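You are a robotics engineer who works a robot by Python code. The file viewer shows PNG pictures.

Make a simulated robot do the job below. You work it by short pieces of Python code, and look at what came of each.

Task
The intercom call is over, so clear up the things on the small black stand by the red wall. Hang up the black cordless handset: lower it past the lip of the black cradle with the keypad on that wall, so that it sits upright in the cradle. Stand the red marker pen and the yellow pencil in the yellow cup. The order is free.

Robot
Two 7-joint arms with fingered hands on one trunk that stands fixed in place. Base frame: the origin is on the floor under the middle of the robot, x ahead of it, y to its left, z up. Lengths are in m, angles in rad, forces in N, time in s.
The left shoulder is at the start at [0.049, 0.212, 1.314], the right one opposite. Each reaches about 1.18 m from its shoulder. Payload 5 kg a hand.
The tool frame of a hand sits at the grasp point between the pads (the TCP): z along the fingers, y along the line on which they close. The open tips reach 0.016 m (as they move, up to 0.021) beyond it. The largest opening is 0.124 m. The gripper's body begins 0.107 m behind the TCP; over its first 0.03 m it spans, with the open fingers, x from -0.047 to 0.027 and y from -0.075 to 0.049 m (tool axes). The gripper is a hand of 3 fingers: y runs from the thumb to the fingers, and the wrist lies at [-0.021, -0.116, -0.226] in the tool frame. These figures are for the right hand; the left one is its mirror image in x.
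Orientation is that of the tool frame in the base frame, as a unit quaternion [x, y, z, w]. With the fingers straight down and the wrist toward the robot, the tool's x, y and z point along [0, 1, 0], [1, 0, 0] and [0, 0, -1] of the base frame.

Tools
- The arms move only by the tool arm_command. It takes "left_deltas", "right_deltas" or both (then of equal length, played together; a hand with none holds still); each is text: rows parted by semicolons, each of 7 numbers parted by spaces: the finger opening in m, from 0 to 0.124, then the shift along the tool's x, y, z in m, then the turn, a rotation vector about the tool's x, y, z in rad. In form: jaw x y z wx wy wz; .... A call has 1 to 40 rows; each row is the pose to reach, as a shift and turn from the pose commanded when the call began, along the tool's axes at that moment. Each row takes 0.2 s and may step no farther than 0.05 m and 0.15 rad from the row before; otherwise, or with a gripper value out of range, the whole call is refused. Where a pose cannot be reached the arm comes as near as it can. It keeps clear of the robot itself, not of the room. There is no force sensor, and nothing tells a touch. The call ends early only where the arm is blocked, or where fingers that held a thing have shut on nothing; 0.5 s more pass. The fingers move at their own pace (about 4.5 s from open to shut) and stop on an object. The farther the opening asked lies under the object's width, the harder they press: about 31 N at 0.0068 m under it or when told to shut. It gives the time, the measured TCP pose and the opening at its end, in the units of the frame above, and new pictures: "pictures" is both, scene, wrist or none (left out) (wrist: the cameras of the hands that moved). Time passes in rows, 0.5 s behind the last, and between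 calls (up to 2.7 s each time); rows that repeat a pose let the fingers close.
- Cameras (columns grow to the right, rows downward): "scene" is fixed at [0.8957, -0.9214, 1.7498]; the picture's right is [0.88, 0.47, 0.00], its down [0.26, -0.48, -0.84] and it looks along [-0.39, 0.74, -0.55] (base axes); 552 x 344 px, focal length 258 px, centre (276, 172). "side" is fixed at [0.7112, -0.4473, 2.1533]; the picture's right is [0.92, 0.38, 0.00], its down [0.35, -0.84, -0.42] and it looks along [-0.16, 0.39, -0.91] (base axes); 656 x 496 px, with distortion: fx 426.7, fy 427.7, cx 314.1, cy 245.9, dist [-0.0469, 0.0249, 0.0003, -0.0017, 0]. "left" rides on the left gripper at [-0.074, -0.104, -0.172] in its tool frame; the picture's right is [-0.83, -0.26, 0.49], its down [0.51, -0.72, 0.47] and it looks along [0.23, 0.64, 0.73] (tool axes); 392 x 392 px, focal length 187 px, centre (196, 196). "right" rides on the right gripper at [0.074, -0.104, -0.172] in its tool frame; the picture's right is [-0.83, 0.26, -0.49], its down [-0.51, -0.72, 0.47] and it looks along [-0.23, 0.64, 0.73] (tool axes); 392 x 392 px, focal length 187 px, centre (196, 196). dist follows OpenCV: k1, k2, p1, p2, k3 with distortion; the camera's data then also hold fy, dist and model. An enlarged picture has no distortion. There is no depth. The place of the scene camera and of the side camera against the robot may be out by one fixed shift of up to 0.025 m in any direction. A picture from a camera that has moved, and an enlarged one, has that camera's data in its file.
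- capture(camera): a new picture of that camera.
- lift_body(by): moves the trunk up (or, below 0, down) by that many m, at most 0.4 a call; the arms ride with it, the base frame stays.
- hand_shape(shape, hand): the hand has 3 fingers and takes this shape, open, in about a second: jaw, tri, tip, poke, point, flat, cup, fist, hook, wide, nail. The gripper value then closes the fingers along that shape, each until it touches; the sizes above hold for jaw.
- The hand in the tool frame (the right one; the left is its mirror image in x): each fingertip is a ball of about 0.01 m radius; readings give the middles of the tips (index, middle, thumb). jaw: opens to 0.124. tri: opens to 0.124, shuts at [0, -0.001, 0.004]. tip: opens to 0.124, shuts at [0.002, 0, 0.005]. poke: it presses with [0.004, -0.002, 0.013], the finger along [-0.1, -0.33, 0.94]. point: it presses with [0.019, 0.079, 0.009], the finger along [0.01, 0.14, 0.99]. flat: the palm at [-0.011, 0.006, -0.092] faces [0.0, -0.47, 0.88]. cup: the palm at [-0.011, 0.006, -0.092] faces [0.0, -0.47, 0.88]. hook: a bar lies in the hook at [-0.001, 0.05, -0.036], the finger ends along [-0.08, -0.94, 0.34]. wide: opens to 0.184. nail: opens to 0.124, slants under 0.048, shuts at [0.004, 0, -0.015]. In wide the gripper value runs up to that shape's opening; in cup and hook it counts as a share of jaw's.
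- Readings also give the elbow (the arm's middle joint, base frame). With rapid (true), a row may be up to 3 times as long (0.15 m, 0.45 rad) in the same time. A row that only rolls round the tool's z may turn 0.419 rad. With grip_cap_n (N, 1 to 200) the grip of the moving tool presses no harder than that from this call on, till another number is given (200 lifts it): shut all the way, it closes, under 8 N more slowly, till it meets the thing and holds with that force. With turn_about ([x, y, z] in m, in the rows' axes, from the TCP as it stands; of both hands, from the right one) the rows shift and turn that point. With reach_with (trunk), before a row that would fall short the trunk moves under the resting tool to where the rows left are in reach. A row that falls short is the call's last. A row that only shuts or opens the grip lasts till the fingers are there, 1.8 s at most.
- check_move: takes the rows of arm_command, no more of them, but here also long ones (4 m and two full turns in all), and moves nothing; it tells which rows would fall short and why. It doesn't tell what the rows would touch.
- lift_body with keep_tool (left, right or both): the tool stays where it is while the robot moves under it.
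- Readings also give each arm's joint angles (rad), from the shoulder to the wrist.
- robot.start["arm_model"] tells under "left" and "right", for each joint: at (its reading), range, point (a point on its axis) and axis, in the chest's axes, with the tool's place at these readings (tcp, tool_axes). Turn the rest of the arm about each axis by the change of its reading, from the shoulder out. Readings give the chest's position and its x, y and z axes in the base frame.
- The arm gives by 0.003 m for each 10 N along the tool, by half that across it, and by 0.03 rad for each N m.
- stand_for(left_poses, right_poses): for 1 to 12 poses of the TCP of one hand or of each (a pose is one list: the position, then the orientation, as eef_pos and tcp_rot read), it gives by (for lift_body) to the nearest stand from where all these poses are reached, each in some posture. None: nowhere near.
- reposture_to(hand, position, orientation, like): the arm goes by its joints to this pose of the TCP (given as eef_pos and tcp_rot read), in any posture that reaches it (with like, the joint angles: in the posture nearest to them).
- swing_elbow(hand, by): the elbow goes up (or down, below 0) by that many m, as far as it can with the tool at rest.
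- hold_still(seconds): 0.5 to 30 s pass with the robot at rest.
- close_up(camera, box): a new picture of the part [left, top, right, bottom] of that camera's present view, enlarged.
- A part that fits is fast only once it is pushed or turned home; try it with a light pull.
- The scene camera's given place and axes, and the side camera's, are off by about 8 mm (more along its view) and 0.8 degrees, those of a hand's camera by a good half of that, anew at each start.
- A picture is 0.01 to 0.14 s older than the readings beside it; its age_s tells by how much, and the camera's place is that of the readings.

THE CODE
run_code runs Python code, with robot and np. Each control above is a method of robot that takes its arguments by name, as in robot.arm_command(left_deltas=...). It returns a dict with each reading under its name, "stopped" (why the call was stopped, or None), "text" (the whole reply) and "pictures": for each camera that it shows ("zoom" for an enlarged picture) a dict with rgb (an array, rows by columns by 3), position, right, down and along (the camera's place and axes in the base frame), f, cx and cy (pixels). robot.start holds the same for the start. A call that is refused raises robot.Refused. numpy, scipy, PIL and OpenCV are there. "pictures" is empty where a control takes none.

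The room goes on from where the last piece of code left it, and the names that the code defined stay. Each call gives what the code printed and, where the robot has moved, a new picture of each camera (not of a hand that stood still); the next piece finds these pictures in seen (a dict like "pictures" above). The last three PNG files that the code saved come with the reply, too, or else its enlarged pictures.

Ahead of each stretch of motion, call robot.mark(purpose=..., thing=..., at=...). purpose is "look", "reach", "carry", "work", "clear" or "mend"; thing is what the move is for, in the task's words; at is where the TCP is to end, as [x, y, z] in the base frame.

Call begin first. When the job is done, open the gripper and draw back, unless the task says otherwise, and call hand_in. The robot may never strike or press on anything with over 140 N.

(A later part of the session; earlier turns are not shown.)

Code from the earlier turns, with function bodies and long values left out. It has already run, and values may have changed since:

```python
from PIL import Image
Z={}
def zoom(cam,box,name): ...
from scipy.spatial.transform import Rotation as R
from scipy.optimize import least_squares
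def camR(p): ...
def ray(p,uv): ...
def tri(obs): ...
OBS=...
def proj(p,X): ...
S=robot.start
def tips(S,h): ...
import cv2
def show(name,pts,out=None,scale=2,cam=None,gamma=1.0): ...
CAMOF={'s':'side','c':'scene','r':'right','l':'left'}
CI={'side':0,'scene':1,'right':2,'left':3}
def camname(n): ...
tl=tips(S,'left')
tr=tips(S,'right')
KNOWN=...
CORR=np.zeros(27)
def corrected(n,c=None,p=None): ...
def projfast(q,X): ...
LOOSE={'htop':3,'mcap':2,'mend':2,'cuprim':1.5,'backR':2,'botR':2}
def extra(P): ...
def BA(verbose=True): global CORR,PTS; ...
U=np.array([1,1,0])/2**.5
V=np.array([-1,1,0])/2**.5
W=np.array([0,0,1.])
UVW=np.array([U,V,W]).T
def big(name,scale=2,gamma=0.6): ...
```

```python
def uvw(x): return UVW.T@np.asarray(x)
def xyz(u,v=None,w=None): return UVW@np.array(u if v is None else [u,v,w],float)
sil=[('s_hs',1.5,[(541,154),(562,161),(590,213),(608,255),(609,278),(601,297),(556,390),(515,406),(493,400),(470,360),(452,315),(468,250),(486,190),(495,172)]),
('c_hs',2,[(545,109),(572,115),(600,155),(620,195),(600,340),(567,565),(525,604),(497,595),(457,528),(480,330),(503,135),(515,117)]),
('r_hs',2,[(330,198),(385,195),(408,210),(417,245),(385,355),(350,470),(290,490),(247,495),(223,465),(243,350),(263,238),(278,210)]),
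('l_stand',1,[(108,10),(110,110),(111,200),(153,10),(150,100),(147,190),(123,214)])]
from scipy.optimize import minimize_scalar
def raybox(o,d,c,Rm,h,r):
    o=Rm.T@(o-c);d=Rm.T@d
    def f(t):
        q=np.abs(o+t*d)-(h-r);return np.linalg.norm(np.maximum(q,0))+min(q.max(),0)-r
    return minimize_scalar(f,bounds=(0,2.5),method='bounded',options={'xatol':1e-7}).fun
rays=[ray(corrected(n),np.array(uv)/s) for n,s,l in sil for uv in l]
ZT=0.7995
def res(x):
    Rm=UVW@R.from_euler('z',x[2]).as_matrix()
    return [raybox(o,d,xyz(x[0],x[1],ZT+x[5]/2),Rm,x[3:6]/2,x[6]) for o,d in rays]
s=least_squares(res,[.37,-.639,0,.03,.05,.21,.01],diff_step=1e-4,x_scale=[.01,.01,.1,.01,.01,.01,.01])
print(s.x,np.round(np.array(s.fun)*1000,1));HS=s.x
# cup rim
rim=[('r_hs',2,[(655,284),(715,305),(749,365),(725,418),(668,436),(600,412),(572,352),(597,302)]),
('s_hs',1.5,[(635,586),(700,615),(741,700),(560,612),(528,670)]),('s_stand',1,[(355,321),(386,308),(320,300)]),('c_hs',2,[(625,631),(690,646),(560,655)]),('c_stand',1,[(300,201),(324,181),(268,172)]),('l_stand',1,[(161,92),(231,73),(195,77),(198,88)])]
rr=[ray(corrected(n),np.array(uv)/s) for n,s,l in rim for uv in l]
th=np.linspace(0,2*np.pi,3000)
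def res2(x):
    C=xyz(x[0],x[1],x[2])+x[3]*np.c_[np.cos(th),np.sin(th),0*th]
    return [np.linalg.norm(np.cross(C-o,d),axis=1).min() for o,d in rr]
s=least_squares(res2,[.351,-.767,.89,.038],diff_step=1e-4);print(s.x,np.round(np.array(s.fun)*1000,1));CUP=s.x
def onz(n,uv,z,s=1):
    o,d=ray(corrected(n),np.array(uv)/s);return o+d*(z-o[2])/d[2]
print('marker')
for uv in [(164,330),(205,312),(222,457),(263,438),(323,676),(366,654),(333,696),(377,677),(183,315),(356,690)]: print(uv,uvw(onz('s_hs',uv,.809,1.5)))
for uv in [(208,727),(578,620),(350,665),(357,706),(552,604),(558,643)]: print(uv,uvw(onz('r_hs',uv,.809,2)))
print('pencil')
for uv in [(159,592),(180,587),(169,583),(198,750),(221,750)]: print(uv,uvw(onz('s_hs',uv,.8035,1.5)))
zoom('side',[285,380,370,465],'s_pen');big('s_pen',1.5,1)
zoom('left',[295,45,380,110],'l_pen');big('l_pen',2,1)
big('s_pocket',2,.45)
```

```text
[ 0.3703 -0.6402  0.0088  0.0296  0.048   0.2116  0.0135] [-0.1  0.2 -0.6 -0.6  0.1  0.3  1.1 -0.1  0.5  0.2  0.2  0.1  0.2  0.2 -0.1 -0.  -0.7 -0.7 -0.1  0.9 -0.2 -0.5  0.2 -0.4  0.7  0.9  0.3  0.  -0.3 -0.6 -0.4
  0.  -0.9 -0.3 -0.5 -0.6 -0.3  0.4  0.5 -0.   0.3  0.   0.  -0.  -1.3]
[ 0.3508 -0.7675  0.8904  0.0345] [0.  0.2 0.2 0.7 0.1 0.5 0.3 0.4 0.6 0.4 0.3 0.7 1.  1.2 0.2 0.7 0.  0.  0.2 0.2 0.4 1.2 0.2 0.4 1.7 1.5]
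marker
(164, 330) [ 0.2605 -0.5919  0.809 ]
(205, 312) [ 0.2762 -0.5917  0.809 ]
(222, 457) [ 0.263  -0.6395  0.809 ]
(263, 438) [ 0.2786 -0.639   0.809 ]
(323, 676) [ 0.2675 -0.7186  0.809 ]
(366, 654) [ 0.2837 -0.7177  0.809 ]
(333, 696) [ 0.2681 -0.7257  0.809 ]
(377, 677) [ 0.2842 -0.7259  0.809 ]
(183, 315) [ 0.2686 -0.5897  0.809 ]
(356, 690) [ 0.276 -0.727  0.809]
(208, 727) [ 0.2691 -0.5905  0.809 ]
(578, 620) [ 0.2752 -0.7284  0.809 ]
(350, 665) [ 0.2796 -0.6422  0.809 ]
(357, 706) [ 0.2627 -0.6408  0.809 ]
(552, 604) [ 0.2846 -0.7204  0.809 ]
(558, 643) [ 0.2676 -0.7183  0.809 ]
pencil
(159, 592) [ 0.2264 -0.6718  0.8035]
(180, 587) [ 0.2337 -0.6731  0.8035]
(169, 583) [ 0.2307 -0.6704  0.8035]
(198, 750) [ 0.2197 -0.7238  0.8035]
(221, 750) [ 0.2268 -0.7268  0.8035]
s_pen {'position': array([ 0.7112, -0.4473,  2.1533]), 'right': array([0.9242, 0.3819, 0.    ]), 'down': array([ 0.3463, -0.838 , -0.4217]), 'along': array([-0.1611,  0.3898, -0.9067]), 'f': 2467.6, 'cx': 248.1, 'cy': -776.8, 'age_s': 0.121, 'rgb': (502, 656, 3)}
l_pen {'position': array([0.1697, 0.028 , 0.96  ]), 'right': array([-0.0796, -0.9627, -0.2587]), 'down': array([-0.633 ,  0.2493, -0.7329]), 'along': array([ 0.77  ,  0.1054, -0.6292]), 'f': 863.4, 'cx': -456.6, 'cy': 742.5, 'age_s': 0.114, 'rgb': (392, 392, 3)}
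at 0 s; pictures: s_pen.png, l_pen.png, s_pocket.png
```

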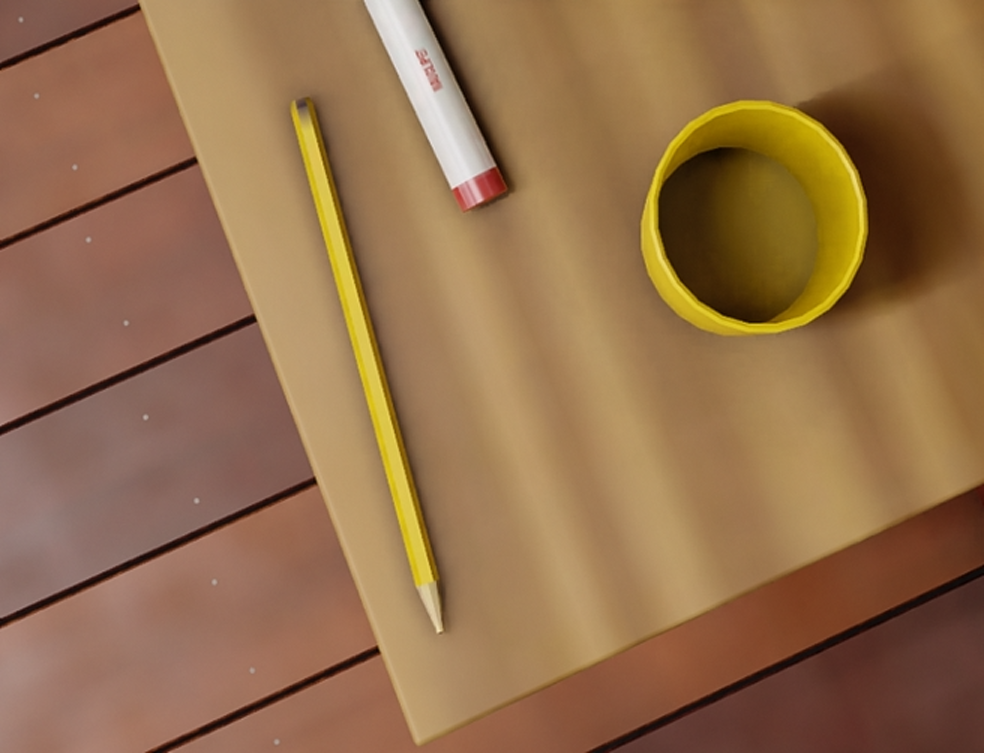

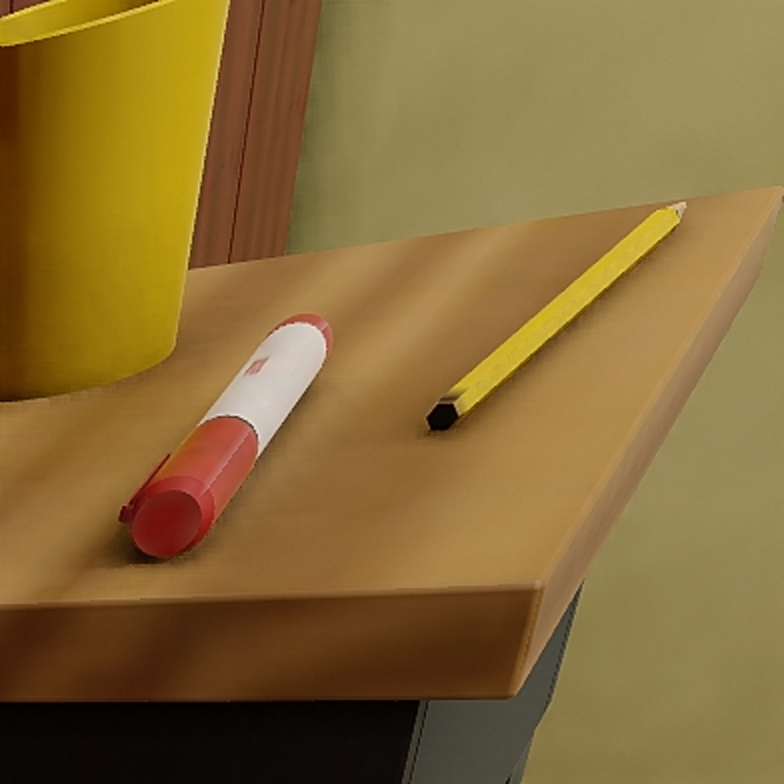

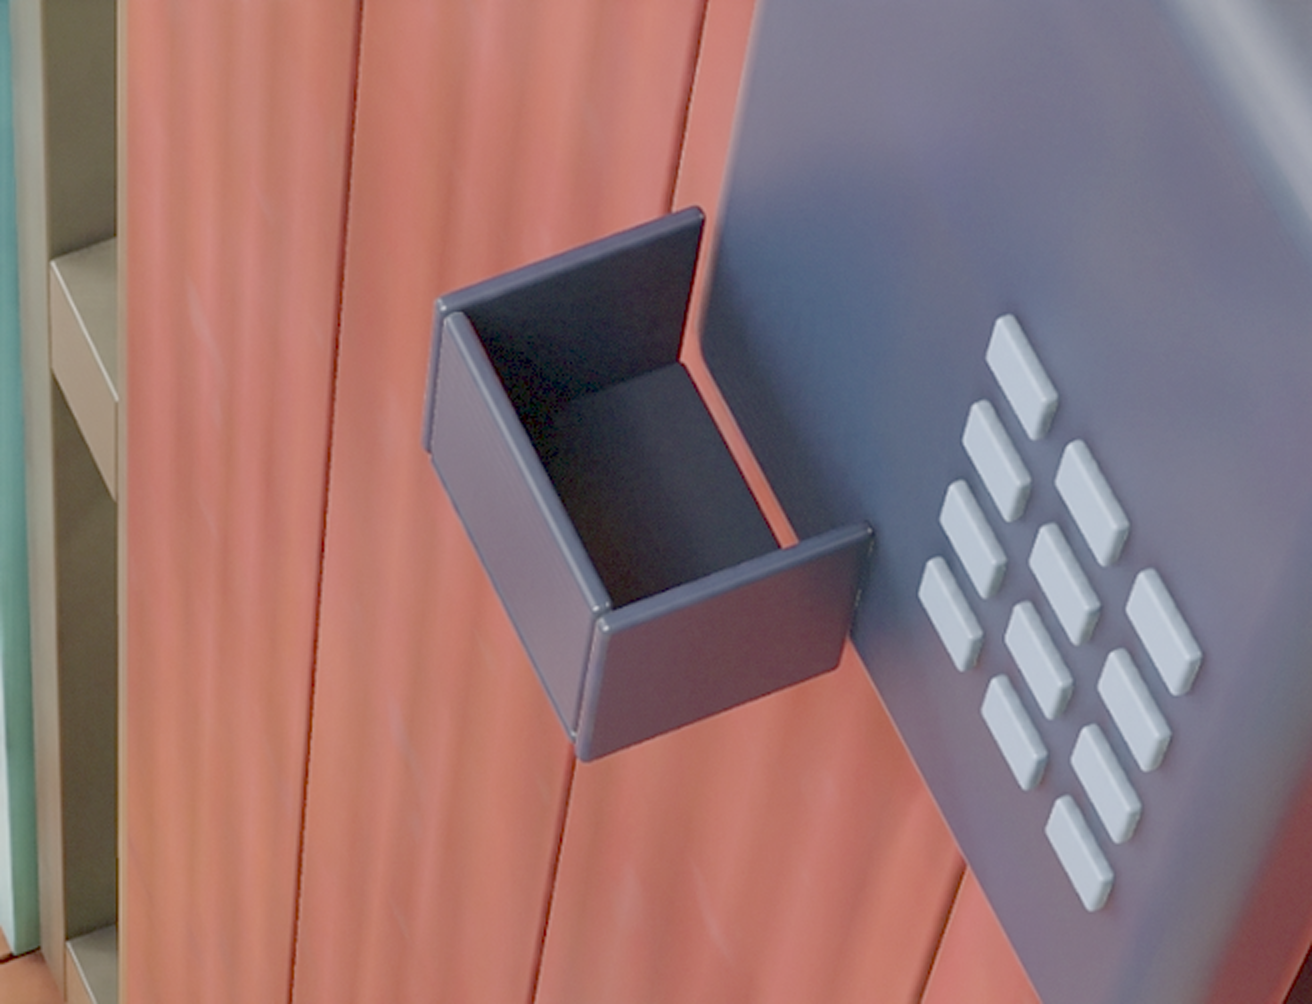

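```python
for nm,uv in dict(inFL=(467,314),inFR=(612,607),inBL=(704,216),inBR=(866,521),outFL=(437,299),outFR=(603,632),outBR=(874,535),outBL=(696,205)).items():
    print(nm,uvw(onz('s_pocket',uv,1.370,2)))
def onplane(n,uv,ax,val,s=1):
    o,d=ray(corrected(n),np.array(uv)/s);o=uvw(o);d=uvw(d);return o+d*(val-o[ax])/d[ax]
print('floor back left',onplane('s_pocket',(680,362),1,-.398,2))
def T(obs): 
    x,e=tri([(corrected(n),uv) for n,uv in obs]);return uvw(x),e
print('cradle top R',T([('s_cradle',(432,277)),('c_cradle',(345,66))]))
print('cradle top L',T([('s_cradle',(290,38)),('c_cradle',(257,33))]))
print('wall top seam',T([('s_cradle',(424,70)),('c_cradle',(328,1))]),T([('s_cradle',(577,305)),('c_cradle',(422,22))]))
for uv in [(350,477),(239,272),(262,140)]: print(onplane('s_cradle',uv,0,.48))
Z['s_full']=zoom('side',[0,0,656,496],'s_full');Z['c_full']=S['pictures']['scene'];Z['r_full']=S['pictures']['right']
print('frame TL',T([('c_full',(401,108)),('r_full',(152,49))]))
print('frame BL',T([('c_full',(378,188)),('r_full',(129,126))]))
print('frame BR',T([('c_full',(515,317)),('r_full',(212,132))]))
print('blue table corner',T([('c_full',(172,233)),('s_full',(155,413))]))
big('c_full',2,1);big('r_full',2,1)
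```

```text
inFL [ 0.4268 -0.3986  1.37  ]
inFR [ 0.4262 -0.4589  1.37  ]
inBL [ 0.4721 -0.3962  1.37  ]
inBR [ 0.4719 -0.4602  1.37  ]
outFL [ 0.4233 -0.3939  1.37  ]
outFR [ 0.4229 -0.4625  1.37  ]
outBR [ 0.472  -0.4631  1.37  ]
outBL [ 0.4718 -0.3937  1.37  ]
floor back left [ 0.4715 -0.398   1.3245]
cradle top R (array([ 0.4815, -0.5525,  1.5643]), [0.0014, 0.0014])
cradle top L (array([ 0.4803, -0.3959,  1.5641]), [0.0001, 0.0001])
wall top seam (array([ 0.5122, -0.4657,  1.6034]), [0.0001, 0.0001]) (array([ 0.5103, -0.6081,  1.6088]), [0.0002, 0.0002])
[ 0.48   -0.5555  1.3247]
[ 0.48   -0.3908  1.3205]
[ 0.48   -0.3885  1.4665]
s_full {'position': array([ 0.7112, -0.4473,  2.1533]), 'right': array([0.9242, 0.3819, 0.    ]), 'down': array([ 0.3463, -0.838 , -0.4217]), 'along': array([-0.1611,  0.3898, -0.9067]), 'f': 417.1, 'cx': 312.5, 'cy': 248.9, 'age_s': 0.121, 'rgb': (502, 656, 3)}
frame TL (array([ 0.496 , -0.7376,  1.5207]), [0.0017, 0.0017])
frame BL (array([ 0.4922, -0.738 ,  1.2641]), [0.0004, 0.0004])
frame BR (array([ 0.495 , -1.1489,  1.2625]), [0.0022, 0.0022])
blue table corner (array([-0.1261, -0.6166,  1.1319]), [0.0157, 0.0157])
at 0 s; pictures: s_full.png, c_full.png, r_full.png
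```

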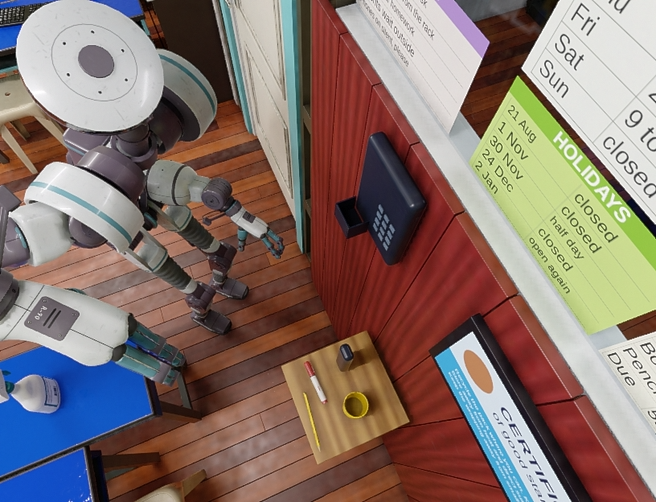

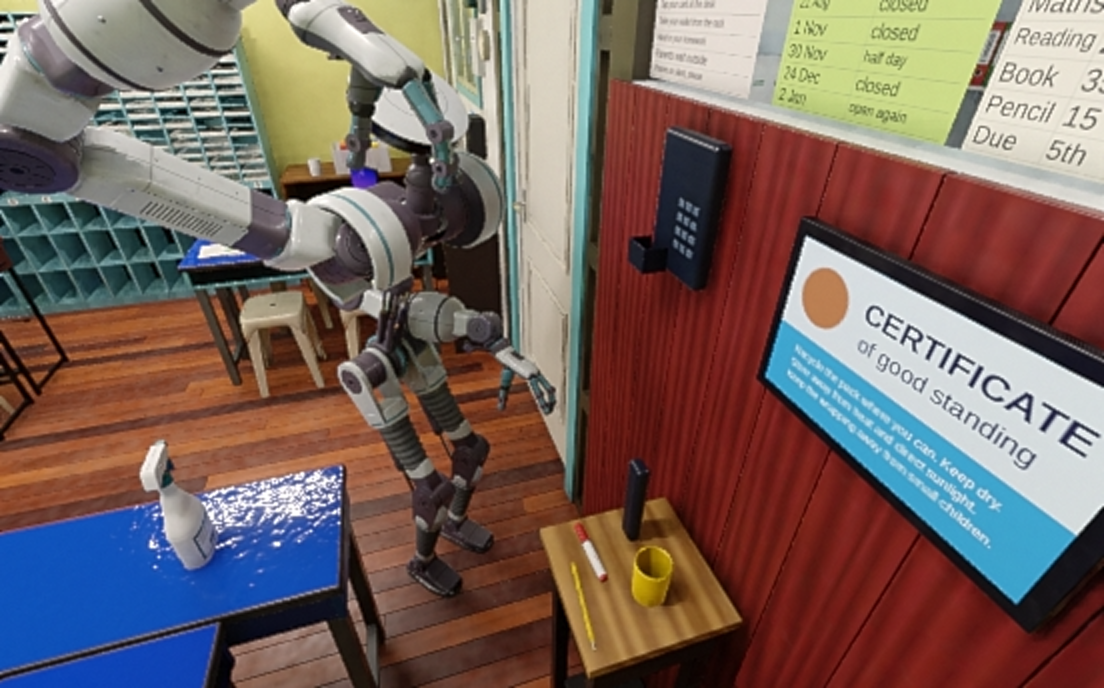

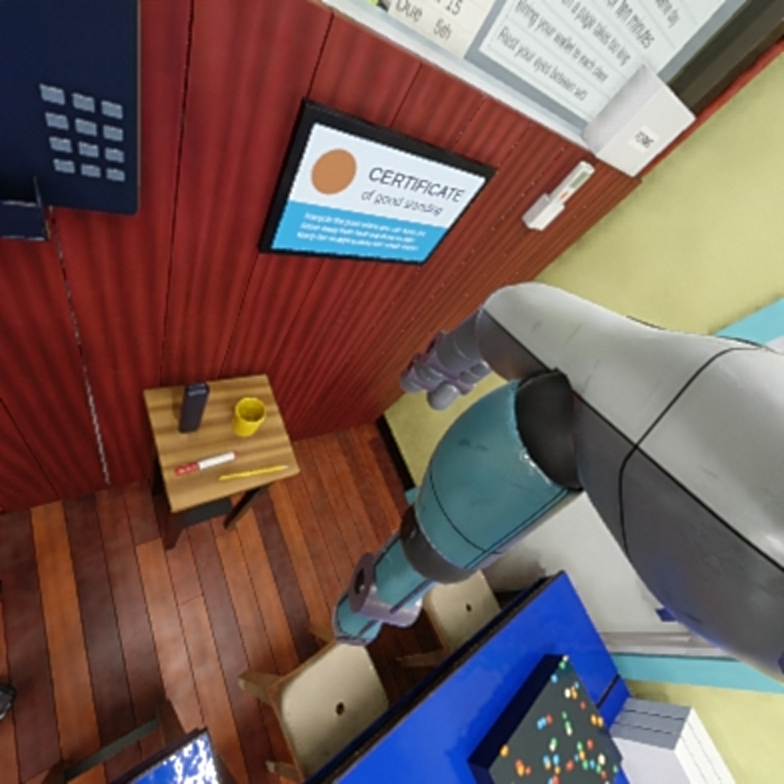

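```python
print('blue corner',xyz(T([('c_full',(173,294)),('s_full',(154,415))])[0]))
zt=xyz(T([('c_full',(173,294)),('s_full',(154,415))])[0])[2]
print(onz('c_full',(172,233),zt),'bottle',onz('c_full',(98,279),zt))
AM=S['arm_model']
def chest(r): return np.array(r['chest position']),np.array(r['chest axes']).T
def fk(q,h='right',r=None,full=False):
    m=AM[h];Rm=np.eye(3);t=np.zeros(3);pts=[];axs=[]
    for i in range(7):
        a=np.array(m['axis'][i]);a=a/np.linalg.norm(a);p=np.array(m['point'][i])
        pts.append(Rm@p+t);axs.append(Rm@a)
        Ri=R.from_rotvec(a*(q[i]-m['at'][i])).as_matrix()
        t=t+Rm@(p-Ri@p);Rm=Rm@Ri
    cp,cR=chest(r or LAST)
    P=cp+cR@(Rm@np.array(m['tcp'])+t);Rt=cR@Rm@np.array(m['tool_axes']).T
    if full: return P,Rt,[cp+cR@p for p in pts],[cR@a for a in axs]
    return P,Rt
LAST=S
P,Rt,pts,axs=fk(S['right_joint angles'],full=True);print(P,Rt,np.array(pts))
print('wrist pts in tool',[Rt.T@(p-P) for p in pts[4:]],Rt.T@axs[6])
def ik(q,P,Rt,h='right',r=None,it=60):
    q=np.array(q,float);rg=np.array(AM[h]['range'])
    for _ in range(it):
        p,Rm,pts,axs=fk(q,h,r,True)
        e=np.r_[P-p,0.3*R.from_matrix(Rt@Rm.T).as_rotvec()]
        if np.linalg.norm(e)<1e-4:break
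        J=np.array([np.r_[np.cross(a,p-pp),0.3*a] for a,pp in zip(axs,pts)]).T
        dq=J.T@np.linalg.solve(J@J.T+1e-4*np.eye(6),e)
        q=np.clip(q+dq*min(1,0.3/np.abs(dq).max()),rg[:,0],rg[:,1])
    return q,np.linalg.norm(e)
R_side=np.array([W,-V,U]).T
R_down=np.array([V,U,-W]).T
CP=np.array(S['right_eef_pos']);CR=R.from_quat(S['right_tcp_rot']).as_matrix()
def rowstr(poses,P0=None,R0=None):
    P0=CP if P0 is None else P0;R0=CR if R0 is None else R0
    return '; '.join(' '.join('%.5f'%a for a in np.r_[g,R0.T@(P-P0),R.from_matrix(R0.T@Rm).as_rotvec()]) for P,Rm,g in poses)
way=[(xyz(.27,-.64,.95),R_side,.09),(xyz(.366,-.64,.95),R_side,.09),(xyz(.35,-.6,1.15),R_side,.09),(xyz(.37,-.4285,1.55),R_side,.09),(xyz(.446,-.4285,1.55),R_side,.09),(xyz(.446,-.4285,1.475),R_side,.09),(xyz(.36,-.4285,1.475),R_side,.09),
(xyz(.272,-.65,.9),R_down,.03),(xyz(.272,-.65,.8),R_down,.03),(xyz(.272,-.65,.9),R_down,.03),(xyz(.351,-.7675,1.02),R_side,.03),(xyz(.351,-.7675,.93),R_side,.03)]
r=robot.check_move(right_deltas=rowstr(way));print(r['text'])
q=S['right_joint angles'];P0,R0=CP,CR
for P1,R1,g in way:
    for s_ in np.linspace(0,1,15)[1:]:
        q,e=ik(q,P0+(P1-P0)*s_,R0@R.from_rotvec(R.from_matrix(R0.T@R1).as_rotvec()*s_).as_matrix())
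    print(q,round(e,4),fk(q,full=True)[2][3]);P0,R0=P1,R1
```

```text
blue corner [ 0.2342 -0.5476  0.7503]
[-0.0171 -0.3045  0.7503] bottle [-0.0929 -0.645   0.7503]
[ 0.4306 -0.4176  1.5779] [[-0.0013  1.      0.0004]
 [ 1.      0.0013 -0.0015]
 [-0.0015  0.0004 -1.    ]] [[ 0.0476 -0.1279  1.3141]
 [ 0.0477 -0.2116  1.3141]
 [ 0.0107 -0.3262  1.3922]
 [-0.0474 -0.5879  1.5963]
 [ 0.0682 -0.5575  1.6797]
 [ 0.3148 -0.4387  1.8034]
 [ 0.3479 -0.4388  1.7595]]
wrist pts in tool [array([-0.1395, -0.3625, -0.1017]), array([-0.0213, -0.1157, -0.2256]), array([-0.0213, -0.0827, -0.1816])] [0.     0.6019 0.7986]
right hand would fall short: row 4, 5, 6, 7, 8 (row 4: joint 4 at its end (1 is at the shoulder); short by 0.304 m and 0.0 rad; another posture of the arm reaches the last pose; with reach_with the robot looks for a place from which the rows are in reach)
right fingertips at the last pose, as now bent (base frame): [[0.844, -0.341, 0.94], [0.845, -0.341, 0.915], [0.741, -0.242, 0.931]]
[ 2.9671  2.5656 -2.5656  2.2543 -2.8623  0.3071 -1.4384] 0.3392 [-0.1176 -0.4886  0.9588]
[ 2.9671  2.5656 -2.5656  2.2713 -2.8623  0.4773 -1.4204] 0.4125 [-0.1176 -0.4886  0.9588]
[ 2.9671  1.9407 -2.5656  2.5133 -2.8623  0.8218 -0.0845] 0.2925 [-0.0018 -0.6648  1.1644]
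[ 2.9671  0.8367 -1.9919  2.4967 -2.4627  1.2838  0.2444] 0.0001 [ 0.2298 -0.5448  1.6073]
[ 2.8819  0.6765 -1.9885  2.3572 -2.5146  1.2833  0.2998] 0.0 [ 0.2815 -0.4855  1.6312]
[ 2.7782  0.651  -2.0511  2.437  -2.6761  1.3806  0.4085] 0.0001 [ 0.3186 -0.4761  1.6087]
[ 2.8711  0.843  -2.071   2.5133 -2.6471  1.379   0.3506] 0.0639 [ 0.2575 -0.5478  1.5846]
[ 2.3253  0.9579 -2.5656  1.9134 -1.6439  0.2418 -3.002 ] 0.0034 [ 0.3264 -0.5917  1.4042]
[ 2.0594  0.9345 -2.4517  1.8002 -1.9383  0.1738 -2.8114] 0.0001 [ 0.3512 -0.5828  1.3319]
[ 2.3253  0.9579 -2.5656  1.9134 -1.6439  0.2418 -3.002 ] 0.0034 [ 0.3264 -0.5917  1.4042]
[ 0.9435  1.0909 -1.0525  1.8432 -0.8548 -0.6033 -2.7114] 0.0 [ 0.2039 -0.6215  1.1197]
[ 0.8504  0.9946 -1.0485  1.6906 -1.1151 -0.6004 -2.5194] 0.0001 [ 0.2039 -0.5958  1.0728]
at 0 s; pictures: scene, side
```

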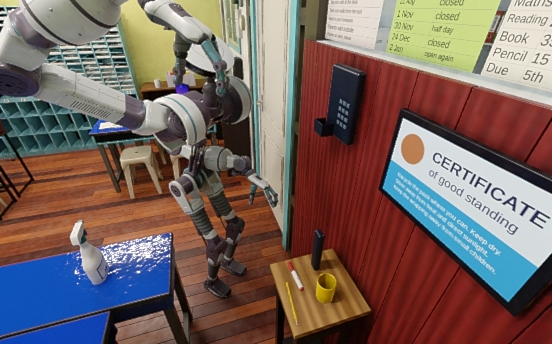

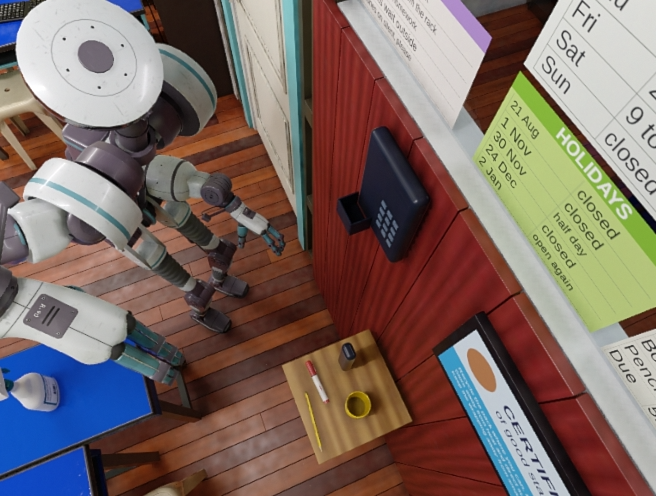

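```python
RG=np.array(AM['right']['range'])
def swivel(pts):
    s,e,w=pts[1],pts[3],pts[5];n=(w-s)/np.linalg.norm(w-s)
    d=-W-n*(-W@n);d/=np.linalg.norm(d);o=np.cross(d,n)
    ee=e-s;return np.arctan2(ee@o,ee@d)
def iksw(q0,P,Rt,sw,r=None):
    def f(q):
        p,Rm,pts,axs=fk(q,'right',r,True)
        return np.r_[P-p,0.3*R.from_matrix(Rt@Rm.T).as_rotvec(),0.1*(swivel(pts)-sw)]
    s=least_squares(f,np.array(q0,float));return s.x,np.linalg.norm(s.fun)
print('start swivel',swivel(fk(S['right_joint angles'],full=True)[2]))
def pitch(a): return R.from_rotvec(V*np.radians(a)).as_matrix()  # + = fingers down
keys={'pre':(xyz(.27,-.64,.95),R_side),'grasp':(xyz(.366,-.64,.95),R_side),'mid':(xyz(.39,-.58,1.25),R_side),'up':(xyz(.42,-.52,1.52),R_side),'over':(xyz(.446,-.4285,1.535),R_side),'in':(xyz(.446,-.4285,1.475),R_side),'back':(xyz(.40,-.4285,1.475),R_side),
'pen':(xyz(.272,-.65,.8),R_down),'pencil':(xyz(.22,-.75,.8),R_down),'cup':(xyz(.351,-.7675,.93),R_side)}
for k,(P,Rt) in keys.items():
    print(k)
    for sw in (0.2,0.5,0.8,1.2):
        q,e=iksw([.5,.3,0,1.8,.5,-.7,.5],P,Rt,sw)
        print('  ',sw,q,'ERR' if e>1e-3 else '', 'LIM' if ((q<RG[:,0])|(q>RG[:,1])).any() else '',fk(q,full=True)[2][3])
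```

```text
start swivel 1.642710166557661
pre
   0.2 [ 0.1096  0.0928  0.2267  2.0523  0.9977 -0.405   0.7598]   [-0.0261 -0.264   0.8428]
   0.5 [ 0.0731  0.337   0.0637  2.0522  0.525  -0.2127  1.3994]   [-0.0358 -0.372   0.8696]
   0.8 [ 0.0795  0.5837 -0.1099  2.0523 -0.6096 -0.2268  2.6985]   [-0.0205 -0.472   0.9169]
   1.2 [ 0.1955  0.9015 -0.4182  2.0524 -1.0583 -0.5034  3.3718]  LIM [ 0.0364 -0.5778  1.0042]
grasp
   0.2 [ 0.238   0.1467  0.0203  1.9544  0.5051 -0.2994  1.2342]   [ 0.0361 -0.2822  0.8396]
   0.5 [ 0.256   0.3852 -0.1658  1.9544 -0.257  -0.2638  2.1838]   [ 0.0464 -0.3859  0.867 ]
   0.8 [ 0.3297  0.6155 -0.3829  1.9545 -0.7691 -0.3979  2.885 ]   [ 0.0776 -0.4769  0.9154]
   1.2 [ 0.5702  0.8822 -0.7915  1.9546 -0.9485 -0.6631  3.3284]  LIM [ 0.1468 -0.5648  1.0047]
mid
   0.2 [ 0.5944  0.1793 -0.0886  2.3896  0.1108 -1.0465  1.7116]   [ 0.2017 -0.2937  0.8671]
   0.5 [ 0.6399  0.4444 -0.2367  2.3896  0.0268 -1.0266  2.0449]   [ 0.2105 -0.4096  0.9085]
   0.8 [ 0.7438  0.6986 -0.4274  2.3896 -0.0605 -1.0315  2.3805]   [ 0.2261 -0.5078  0.9815]
   1.2 [ 1.0645  0.9892 -0.85    2.3897 -0.1636 -1.0751  2.8191]   [ 0.2551 -0.5965  1.1164]
up
   0.2 [ 1.2858  0.0427 -0.1914  2.3474  0.0604 -1.7019  1.7589]   [ 0.4566 -0.225   1.0635]
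   0.5 [ 1.3568  0.2997 -0.3422  2.3474  0.187  -1.6664  2.0435]   [ 0.4577 -0.3411  1.1012]
   0.8 [ 1.4799  0.5413 -0.5315  2.3474  0.2982 -1.5975  2.3206]   [ 0.442  -0.4424  1.1677]
   1.2 [ 1.7791  0.8107 -0.9069  2.3474  0.4101 -1.4644  2.6769]   [ 0.3979 -0.5387  1.2906]
over
   0.2 [ 1.3192 -0.1702 -0.3223  2.3751 -0.1833 -1.8125  1.704 ]   [ 0.4568 -0.1192  1.0811]
   0.5 [ 1.4203  0.078  -0.4532  2.3751 -0.0187 -1.8416  1.9987]   [ 0.4851 -0.233   1.118 ]
   0.8 [ 1.559   0.3089 -0.6157  2.3751  0.1478 -1.823   2.2948]   [ 0.4919 -0.3371  1.1831]
   1.2 [ 1.8314  0.568  -0.9146  2.3751  0.3457 -1.7286  2.673 ]   [ 0.4668 -0.4448  1.3034]
in
   0.2 [ 1.1651 -0.1278 -0.3696  2.4366 -0.2042 -1.7195  1.7304]   [ 0.4183 -0.1376  1.0184]
   0.5 [ 1.2787  0.1184 -0.4981  2.4366 -0.0763 -1.7603  2.0214]   [ 0.4517 -0.2509  1.0583]
   0.8 [ 1.4311  0.3455 -0.6625  2.4366  0.0587 -1.7629  2.3164]   [ 0.4671 -0.3527  1.1287]
   1.2 [ 1.7259  0.5948 -0.9708  2.4366  0.2282 -1.707   2.7037]   [ 0.4574 -0.455   1.2587]
back
   0.2 [ 1.1781 -0.0888 -0.3255  2.5299 -0.1472 -1.8114  1.7204]  LIM [ 0.4244 -0.1576  1.0219]
   0.5 [ 1.2819  0.1664 -0.449   2.5299 -0.0097 -1.8346  2.0228]  LIM [ 0.4508 -0.2753  1.0618]
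   0.8 [ 1.4265  0.4045 -0.6096  2.5299  0.1288 -1.817   2.3259]  LIM [ 0.4582 -0.3808  1.1322]
   1.2 [ 1.7223  0.6711 -0.9234  2.5299  0.2918 -1.7341  2.717 ]  LIM [ 0.4375 -0.4865  1.2624]
pen
   0.2 [ 0.5382  0.2126  0.1422  1.7998  0.6809 -1.5762 -0.7672]   [ 0.1752 -0.3175  0.8638]
   0.5 [ 0.5275  0.4382 -0.0523  1.7998  0.8434 -1.408  -0.5911]   [ 0.1646 -0.4129  0.8945]
   0.8 [ 0.5702  0.6612 -0.2726  1.7998  0.9802 -1.2155 -0.4375]   [ 0.1696 -0.4977  0.9487]
   1.2 [ 0.7666  0.9296 -0.6791  1.7998  1.1291 -0.9331 -0.2564]   [ 0.1996 -0.5815  1.0488]
pencil
   0.2 [ 0.6356  0.2832  0.2666  1.6067  0.7471 -1.6032 -0.9294]   [ 0.2147 -0.3543  0.8875]
   0.5 [ 0.5989  0.4878  0.0632  1.6066  0.9402 -1.436  -0.7809]   [ 0.191  -0.4378  0.9159]
   0.8 [ 0.611   0.695  -0.1607  1.6066  1.1137 -1.2446 -0.6624]   [ 0.1819 -0.5135  0.9661]
   1.2 [ 0.7534  0.9541 -0.5567  1.6066  1.3308 -0.9647 -0.5491]   [ 0.1936 -0.5909  1.059 ]
cup
   0.2 [ 0.4098  0.1736  0.1724  1.6902  1.1064 -0.3613  0.6584]   [ 0.1166 -0.3003  0.8476]
   0.5 [ 0.394   0.3887 -0.0321  1.6901  0.788  -0.1664  1.1824]   [ 0.1083 -0.3918  0.8735]
   0.8 [ 0.4294  0.6021 -0.2578  1.6902 -0.6747 -0.147   2.8479]   [ 0.1187 -0.475   0.9194]
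   1.2 [ 0.5985  0.8608 -0.6518  1.6903  2.0215  0.4054  0.4263]   [ 0.1599 -0.5602  1.004 ]
at 0 s; pictures: none, as the robot has not moved
```

```python
q0=np.array(S['right_joint angles'])
HANDPTS=np.array([[0,.09,.015],[0,-.083,.015],[.09,-.104,-.172],[0,.06,-.1],[-.021,-.116,-.226]])
for tgt in [(.24,-.64,1.0),(.2,-.64,1.05)]:
  for sw in (0.3,0.5):
    P1=xyz(tgt);q1,e=iksw([.1,.2,.1,2,.8,-.3,1],P1,R_side,sw);print(tgt,sw,q1)
    for s_ in np.linspace(0,1,11):
        p,Rm,pts,_=fk(q0+(q1-q0)*s_,full=True);d=(P1-CP)/np.linalg.norm(P1-CP)
        hp=np.array([uvw(p+Rm@h) for h in HANDPTS])
        print('  %.1f'%s_,uvw(p),'dev %.3f'%np.linalg.norm(np.cross(p-CP,d)),'maxu %.3f minz %.3f'%(hp[:,0].max(),hp[:,2].min()),'elbow',pts[3])
```

```text
(0.24, -0.64, 1.0) 0.3 [ 0.0806  0.1638  0.2586  2.1658  0.8775 -0.4541  0.9794]
  0.0 [ 0.0092 -0.5998  1.5779] dev 0.002 maxu 0.073 minz 1.563 elbow [-0.0474 -0.5879  1.5963]
  0.1 [ 0.0894 -0.5861  1.5445] dev 0.064 maxu 0.153 minz 1.524 elbow [ 0.0027 -0.6403  1.5249]
  0.2 [ 0.1412 -0.5824  1.547 ] dev 0.113 maxu 0.207 minz 1.510 elbow [ 0.0449 -0.6746  1.4398]
  0.3 [ 0.1637 -0.6118  1.5578] dev 0.136 maxu 0.235 minz 1.489 elbow [ 0.076  -0.6896  1.3453]
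  0.4 [ 0.1661 -0.6737  1.5439] dev 0.148 maxu 0.244 minz 1.430 elbow [ 0.094  -0.6844  1.2466]
  0.5 [ 0.1621 -0.7458  1.4847] dev 0.172 maxu 0.240 minz 1.329 elbow [ 0.0979 -0.6593  1.149 ]
  0.6 [ 0.1632 -0.7978  1.3828] dev 0.194 maxu 0.230 minz 1.192 elbow [ 0.0881 -0.6155  1.0582]
  0.7 [ 0.1743 -0.809   1.2602] dev 0.188 maxu 0.222 minz 1.114 elbow [ 0.0665 -0.5546  0.9791]
  0.8 [ 0.1942 -0.777   1.1447] dev 0.147 maxu 0.220 minz 1.061 elbow [ 0.0356 -0.4793  0.9161]
  0.9 [ 0.2177 -0.7148  1.056 ] dev 0.078 maxu 0.233 minz 1.000 elbow [-0.0008 -0.3928  0.8724]
  1.0 [ 0.24 -0.64  1.  ] dev 0.000 maxu 0.255 minz 0.979 elbow [-0.0387 -0.2987  0.8502]
(0.24, -0.64, 1.0) 0.5 [ 0.0439  0.3301  0.1623  2.1658  0.6356 -0.3271  1.3288]
  0.0 [ 0.0092 -0.5998  1.5779] dev 0.002 maxu 0.073 minz 1.563 elbow [-0.0474 -0.5879  1.5963]
  0.1 [ 0.0874 -0.5925  1.5387] dev 0.059 maxu 0.148 minz 1.516 elbow [ 0.0011 -0.6368  1.5315]
  0.2 [ 0.1429 -0.5928  1.5293] dev 0.107 maxu 0.202 minz 1.486 elbow [ 0.0418 -0.6705  1.454 ]
  0.3 [ 0.1742 -0.6193  1.5267] dev 0.134 maxu 0.237 minz 1.460 elbow [ 0.0716 -0.6879  1.3673]
  0.4 [ 0.1876 -0.6704  1.5041] dev 0.150 maxu 0.256 minz 1.394 elbow [ 0.0889 -0.6881  1.2759]
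  0.5 [ 0.1924 -0.7274  1.4453] dev 0.166 maxu 0.263 minz 1.314 elbow [ 0.0926 -0.6713  1.1842]
  0.6 [ 0.1969 -0.7664  1.3534] dev 0.173 maxu 0.261 minz 1.179 elbow [ 0.083  -0.6381  1.0971]
  0.7 [ 0.2049 -0.7723  1.2464] dev 0.158 maxu 0.254 minz 1.106 elbow [ 0.0614 -0.5896  1.0188]
  0.8 [ 0.2162 -0.7455  1.1452] dev 0.118 maxu 0.247 minz 1.061 elbow [ 0.03   -0.5276  0.9534]
  0.9 [ 0.2285 -0.6972  1.0627] dev 0.062 maxu 0.245 minz 1.005 elbow [-0.008  -0.4542  0.9039]
  1.0 [ 0.24 -0.64  1.  ] dev 0.000 maxu 0.255 minz 0.979 elbow [-0.0491 -0.3722  0.8724]
(0.2, -0.64, 1.05) 0.3 [ 0.0756  0.15    0.3766  2.2723  0.916  -0.5934  1.0061]
  0.0 [ 0.0092 -0.5998  1.5779] dev 0.002 maxu 0.073 minz 1.563 elbow [-0.0474 -0.5879  1.5963]
  0.1 [ 0.0937 -0.5791  1.5478] dev 0.073 maxu 0.159 minz 1.528 elbow [ 0.0028 -0.6404  1.5247]
  0.2 [ 0.1454 -0.5683  1.5572] dev 0.126 maxu 0.213 minz 1.523 elbow [ 0.045  -0.6748  1.4393]
  0.3 [ 0.1638 -0.5934  1.577 ] dev 0.145 maxu 0.237 minz 1.508 elbow [ 0.0759 -0.6896  1.3445]
  0.4 [ 0.16   -0.6547  1.5716] dev 0.148 maxu 0.240 minz 1.457 elbow [ 0.0935 -0.6843  1.2454]
  0.5 [ 0.1496 -0.7291  1.5192] dev 0.164 maxu 0.229 minz 1.357 elbow [ 0.097  -0.6589  1.1477]
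  0.6 [ 0.1449 -0.7847  1.4221] dev 0.185 maxu 0.212 minz 1.227 elbow [ 0.0867 -0.6147  1.0567]
  0.7 [ 0.1512 -0.7997  1.3031] dev 0.181 maxu 0.197 minz 1.157 elbow [ 0.0644 -0.5534  0.9778]
  0.8 [ 0.1663 -0.7713  1.1905] dev 0.142 maxu 0.189 minz 1.107 elbow [ 0.0329 -0.4777  0.9151]
  0.9 [ 0.1843 -0.7122  1.1043] dev 0.076 maxu 0.201 minz 1.049 elbow [-0.0041 -0.3907  0.872 ]
  1.0 [ 0.2  -0.64  1.05] dev 0.000 maxu 0.215 minz 1.029 elbow [-0.0424 -0.2962  0.8504]
(0.2, -0.64, 1.05) 0.5 [ 0.0167  0.315   0.2928  2.2723  0.7703 -0.4527  1.2553]
  0.0 [ 0.0092 -0.5998  1.5779] dev 0.002 maxu 0.073 minz 1.563 elbow [-0.0474 -0.5879  1.5963]
  0.1 [ 0.0922 -0.5833  1.5415] dev 0.069 maxu 0.155 minz 1.519 elbow [ 0.0017 -0.6369  1.5313]
  0.2 [ 0.1479 -0.5748  1.5396] dev 0.121 maxu 0.210 minz 1.499 elbow [ 0.0424 -0.6707  1.4534]
  0.3 [ 0.1754 -0.5961  1.5475] dev 0.146 maxu 0.242 minz 1.479 elbow [ 0.0719 -0.688   1.3663]
  0.4 [ 0.1828 -0.6475  1.5354] dev 0.153 maxu 0.255 minz 1.423 elbow [ 0.0881 -0.6881  1.2743]
  0.5 [ 0.1811 -0.7089  1.4847] dev 0.162 maxu 0.254 minz 1.342 elbow [ 0.0903 -0.671   1.1823]
  0.6 [ 0.1794 -0.7541  1.3973] dev 0.168 maxu 0.243 minz 1.214 elbow [ 0.0787 -0.6374  1.0951]
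  0.7 [ 0.182  -0.7658  1.2919] dev 0.156 maxu 0.229 minz 1.148 elbow [ 0.0548 -0.5885  1.0172]
  0.8 [ 0.1881 -0.7428  1.1914] dev 0.118 maxu 0.216 minz 1.107 elbow [ 0.0211 -0.526   0.9526]
  0.9 [ 0.1949 -0.6966  1.1099] dev 0.062 maxu 0.210 minz 1.053 elbow [-0.0193 -0.4522  0.9044]
  1.0 [ 0.2  -0.64  1.05] dev 0.000 maxu 0.215 minz 1.029 elbow [-0.0624 -0.3697  0.8746]
at 0 s; pictures: none, as the robot has not moved
```

```python
zoom('side',[0,330,120,450],'s_bot');big('s_bot',1,1)
zoom('scene',[50,210,130,295],'c_bot');big('c_bot',1.5,1)
zoom('scene',[0,0,170,150],'c_elb');show('c_elb',fk(q0,full=True)[2],scale=1.5,cam=corrected('c_elb'))
print([proj(corrected('c_elb'),p)*1.5 for p in fk(q0,full=True)[2]])
```

```text
s_bot {'position': array([ 0.7112, -0.4473,  2.1533]), 'right': array([0.9242, 0.3819, 0.    ]), 'down': array([ 0.3463, -0.838 , -0.4217]), 'along': array([-0.1611,  0.3898, -0.9067]), 'f': 1742.7, 'cx': 1379.7, 'cy': -345.5, 'age_s': 0.121, 'rgb': (502, 656, 3)}
c_bot {'position': array([ 0.8957, -0.9214,  1.7498]), 'right': array([0.8827, 0.4699, 0.    ]), 'down': array([ 0.258 , -0.4847, -0.8358]), 'along': array([-0.3927,  0.7378, -0.5491]), 'f': 1044.3, 'cx': 1028.8, 'cy': -153.8, 'age_s': 0.124, 'rgb': (344, 552, 3)}
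c_elb {'position': array([ 0.8957, -0.9214,  1.7498]), 'right': array([0.8827, 0.4699, 0.    ]), 'down': array([ 0.258 , -0.4847, -0.8358]), 'along': array([-0.3927,  0.7378, -0.5491]), 'f': 591.7, 'cx': 633.0, 'cy': 394.5, 'age_s': 0.124, 'rgb': (344, 552, 3)}
[array([642.0685, 412.5431]), array([591.5849, 435.4604]), array([469.0212, 397.7598]), array([ 36.089, 233.594]), array([107.2453, 112.4311]), array([ 453.3163, -118.6292]), array([511.4812, -28.4655])]
at 0 s; pictures: s_bot.png, c_bot.png, c_elb.png
```

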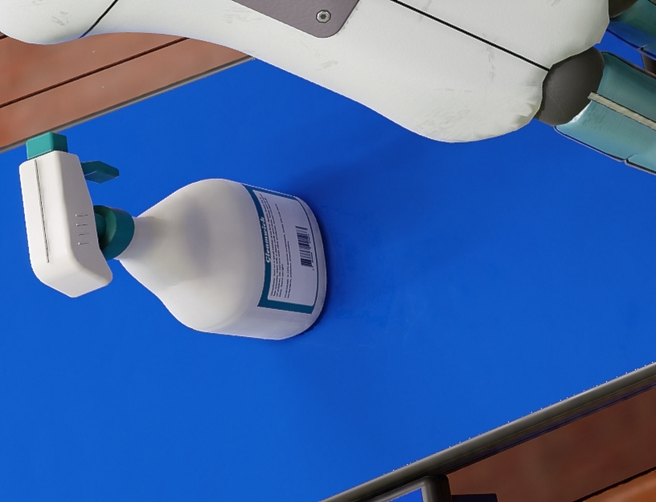

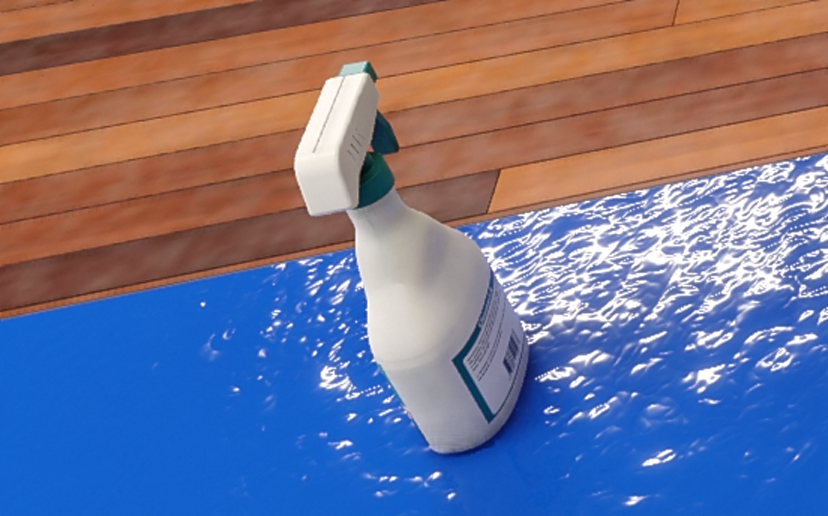

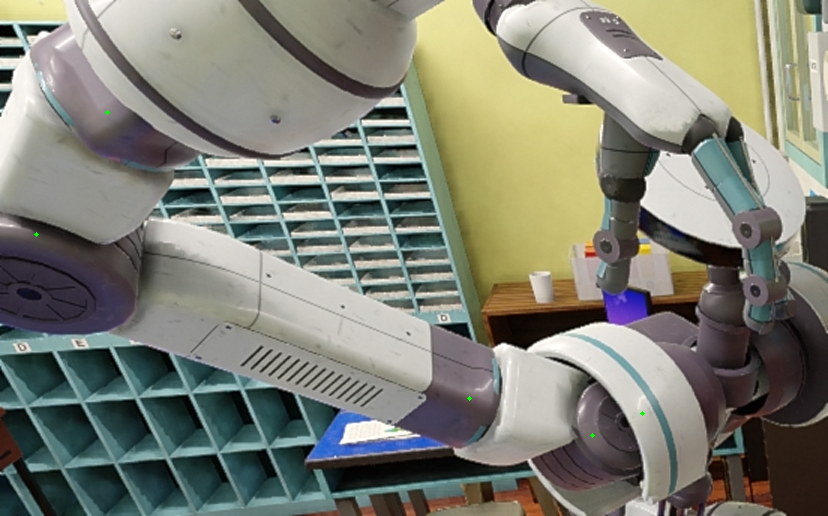

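```python
noz=T([('s_bot',(38,137)),('c_bot',(355/1.5,65/1.5))]);back=T([('s_bot',(48,262)),('c_bot',(314/1.5,152/1.5))]);lab=T([('s_bot',(304,247)),('c_bot',(511/1.5,352/1.5))])
BOT=[xyz(a[0]) for a in (noz,back,lab)];print(BOT,noz[1],back[1],lab[1])
BOT.append(BOT[2]+[0,0.04,0.08])
for tgt in [(.24,-.64,1.0),(.27,-.64,.98)]:
  for sw in (0.3,0.4,0.5,0.6):
    P1=xyz(tgt);q1,e=iksw([.1,.2,.1,2,.8,-.3,1],P1,R_side,sw)
    m=9;dev=0
    for s_ in np.linspace(0,1,41):
        p,Rm,pts,_=fk(q0+(q1-q0)*s_,full=True);d=(P1-CP)/np.linalg.norm(P1-CP)
        m=min(m,min(np.linalg.norm(pts[3]-b) for b in BOT));dev=max(dev,np.linalg.norm(np.cross(p-CP,d)))
    print(tgt,sw,q1,'bottle %.3f dev %.3f'%(m,dev),pts[3])
way=[(xyz(.27,-.64,.97),R_side,.09),(xyz(.366,-.64,.96),R_side,.09),(xyz(.366,-.64,1.05),R_side,.09),(xyz(.385,-.60,1.33),R_side,.09),(xyz(.42,-.50,1.56),R_side,.09),(xyz(.446,-.4285,1.56),R_side,.09),(xyz(.446,-.4285,1.485),R_side,.09)]
qs=list(R.from_matrix(R_side).as_quat())
print(robot.stand_for(right_poses=[[float(a) for a in list(P)+qs] for P,_,_ in way])['text'])
```

```text
[array([-0.1419, -0.5863,  1.0169]), array([-0.083 , -0.6434,  1.0197]), array([-0.0797, -0.6054,  0.7857])] [0.0006, 0.0006] [0.0007, 0.0007] [0.0003, 0.0003]
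(0.24, -0.64, 1.0) 0.3 [ 0.0806  0.1638  0.2586  2.1658  0.8775 -0.4541  0.9794] bottle 0.152 dev 0.196 [-0.0387 -0.2987  0.8502]
(0.24, -0.64, 1.0) 0.4 [ 0.0604  0.2465  0.2101  2.1658  0.7806 -0.3867  1.1304] bottle 0.142 dev 0.184 [-0.0453 -0.3356  0.86  ]
(0.24, -0.64, 1.0) 0.5 [ 0.0439  0.3301  0.1623  2.1658  0.6356 -0.3271  1.3288] bottle 0.132 dev 0.173 [-0.0491 -0.3722  0.8724]
(0.24, -0.64, 1.0) 0.6 [ 0.0314  0.4143  0.1143  2.1657  0.4251 -0.2806  1.5922] bottle 0.123 dev 0.166 [-0.0501 -0.408   0.8873]
(0.27, -0.64, 0.98) 0.3 [ 0.1062  0.1825  0.1798  2.108   0.7917 -0.3829  1.0415] bottle 0.158 dev 0.197 [-0.0259 -0.3048  0.8492]
(0.27, -0.64, 0.98) 0.4 [ 0.093   0.2653  0.1281  2.108   0.6526 -0.3233  1.2364] bottle 0.149 dev 0.184 [-0.0296 -0.3415  0.8587]
(0.27, -0.64, 0.98) 0.5 [ 0.084   0.3485  0.0761  2.1079  0.4483 -0.2759  1.4962] bottle 0.140 dev 0.174 [-0.0305 -0.3776  0.8707]
(0.27, -0.64, 0.98) 0.6 [ 0.0796  0.4321  0.0232  2.1079  0.1721 -0.2481  1.8274] bottle 0.132 dev 0.167 [-0.0286 -0.4128  0.8852]
by: 0.0
at 0 s; pictures: scene, side
```

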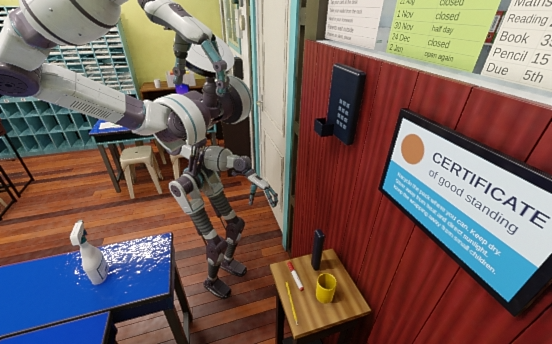

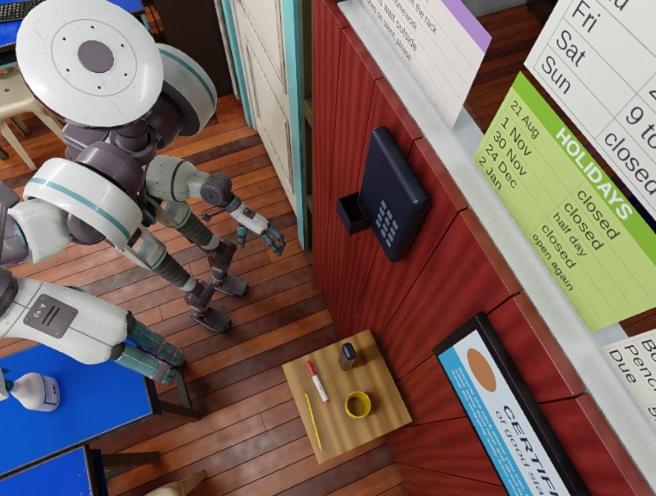

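```python
_,_,pts,axs=fk(q0,full=True)
for uv in [(28,294),(95,300),(138,285),(120,322),(70,333),(0,325),(60,232),(0,215)]:
    o,d=ray(corrected('c_elb'),np.array(uv)/1.5);print(uv,np.linalg.norm(np.cross(pts[3]-o,d)))
fa=(pts[5]-pts[4])/np.linalg.norm(pts[5]-pts[4])
for uv in [(290,155),(390,95),(200,155),(70,0),(30,55)]:
    o,d=ray(corrected('c_elb'),np.array(uv)/1.5);n=np.cross(fa,d);print('forearm',uv,abs((pts[4]-o)@n)/np.linalg.norm(n))
```

```text
(28, 294) 0.045312164095450524
(95, 300) 0.05222416143388596
(138, 285) 0.061544953803725426
(120, 322) 0.07200540803823534
(70, 333) 0.07168989345125755
(0, 325) 0.07349311203468839
(60, 232) 0.013491202783236901
(0, 215) 0.020096641503348625
forearm (290, 155) 0.06879823515676173
forearm (390, 95) 0.06903682144041037
forearm (200, 155) 0.0434976056106811
forearm (70, 0) 0.050661403874438585
forearm (30, 55) 0.0416714213785539
at 0 s; pictures: none, as the robot has not moved
```

```python
def L(a): return [float(x) for x in a]
def report(r):
    global LAST
    LAST=r
    P=np.array(r['right_eef_pos']);Rm=R.from_quat(r['right_tcp_rot']).as_matrix()
    print('t',r['t'],'stopped',r['stopped'],'uvw',uvw(P),'err',uvw(P-CP),'rot err',uvw(R.from_matrix(Rm@CR.T).as_rotvec()),'gap',r['right_finger_gap'])
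    print(' q',r['right_joint angles'],'elbow',r['right_elbow'],'chest',r['chest position'],'tips',r['right_fingertips'])
P1=xyz(.26,-.64,.975);q1,e=iksw([.1,.2,.1,2,.8,-.3,1],P1,R_side,0.4)
robot.mark(purpose='reach',thing='black cordless handset',at=L(xyz(.366,-.640,.96)))
r=robot.reposture_to(hand='right',position=L(P1),orientation=L(R.from_matrix(R_side).as_quat()),like=L(q1))
CP,CR,CG=P1,R_side,0.124
report(r);print(r['text'])
```

```text
t 5.5 stopped None uvw [ 0.261  -0.6392  0.9754] err [0.001  0.0008 0.0004] rot err [-0.0026  0.0011  0.004 ] gap 0.1236
 q [0.281, 1.063, -0.562, 2.108, 2.105, 0.635, 0.33] elbow [0.0643, -0.6175, 1.0638] chest [0.0288, 0.0002, 1.3207] tips [[0.0085, 0.0705, 0.004], [-0.0159, 0.0721, 0.0046], [0.0002, -0.0721, 0.0022]]
t: 5.5
left_eef_pos: [0.3043, 0.0657, 0.798]
left_tcp_rot: [0.654, 0.734, -0.029, 0.18]
left_finger_gap: 0.1239
left_shape: jaw
left_fingertips: [[-0.0102, 0.0708, 0.0032], [0.0155, 0.0714, 0.0055], [0.0002, -0.0719, 0.0026]]
left_joint angles: [-0.595, -0.258, -0.134, 2.51, 0.096, -0.742, -0.066]
left_elbow: [-0.3033, 0.0851, 1.0096]
right_eef_pos: [0.6365, -0.2674, 0.9754]
right_tcp_rot: [0.653, 0.273, 0.653, -0.271]
right_finger_gap: 0.1236
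right_shape: jaw
right_fingertips: [[0.0085, 0.0705, 0.004], [-0.0159, 0.0721, 0.0046], [0.0002, -0.0721, 0.0022]]
right_joint angles: [0.281, 1.063, -0.562, 2.108, 2.105, 0.635, 0.33]
right_elbow: [0.0643, -0.6175, 1.0638]
trunk travel left (down, up): [-0.501, 0.062]
chest position: [0.0288, 0.0002, 1.3207]
chest axes: [[0.9433, -0.0001, -0.332], [0.0, 1.0, -0.0001], [0.332, 0.0, 0.9433]]
at 5 s; pictures: scene, right, side
```

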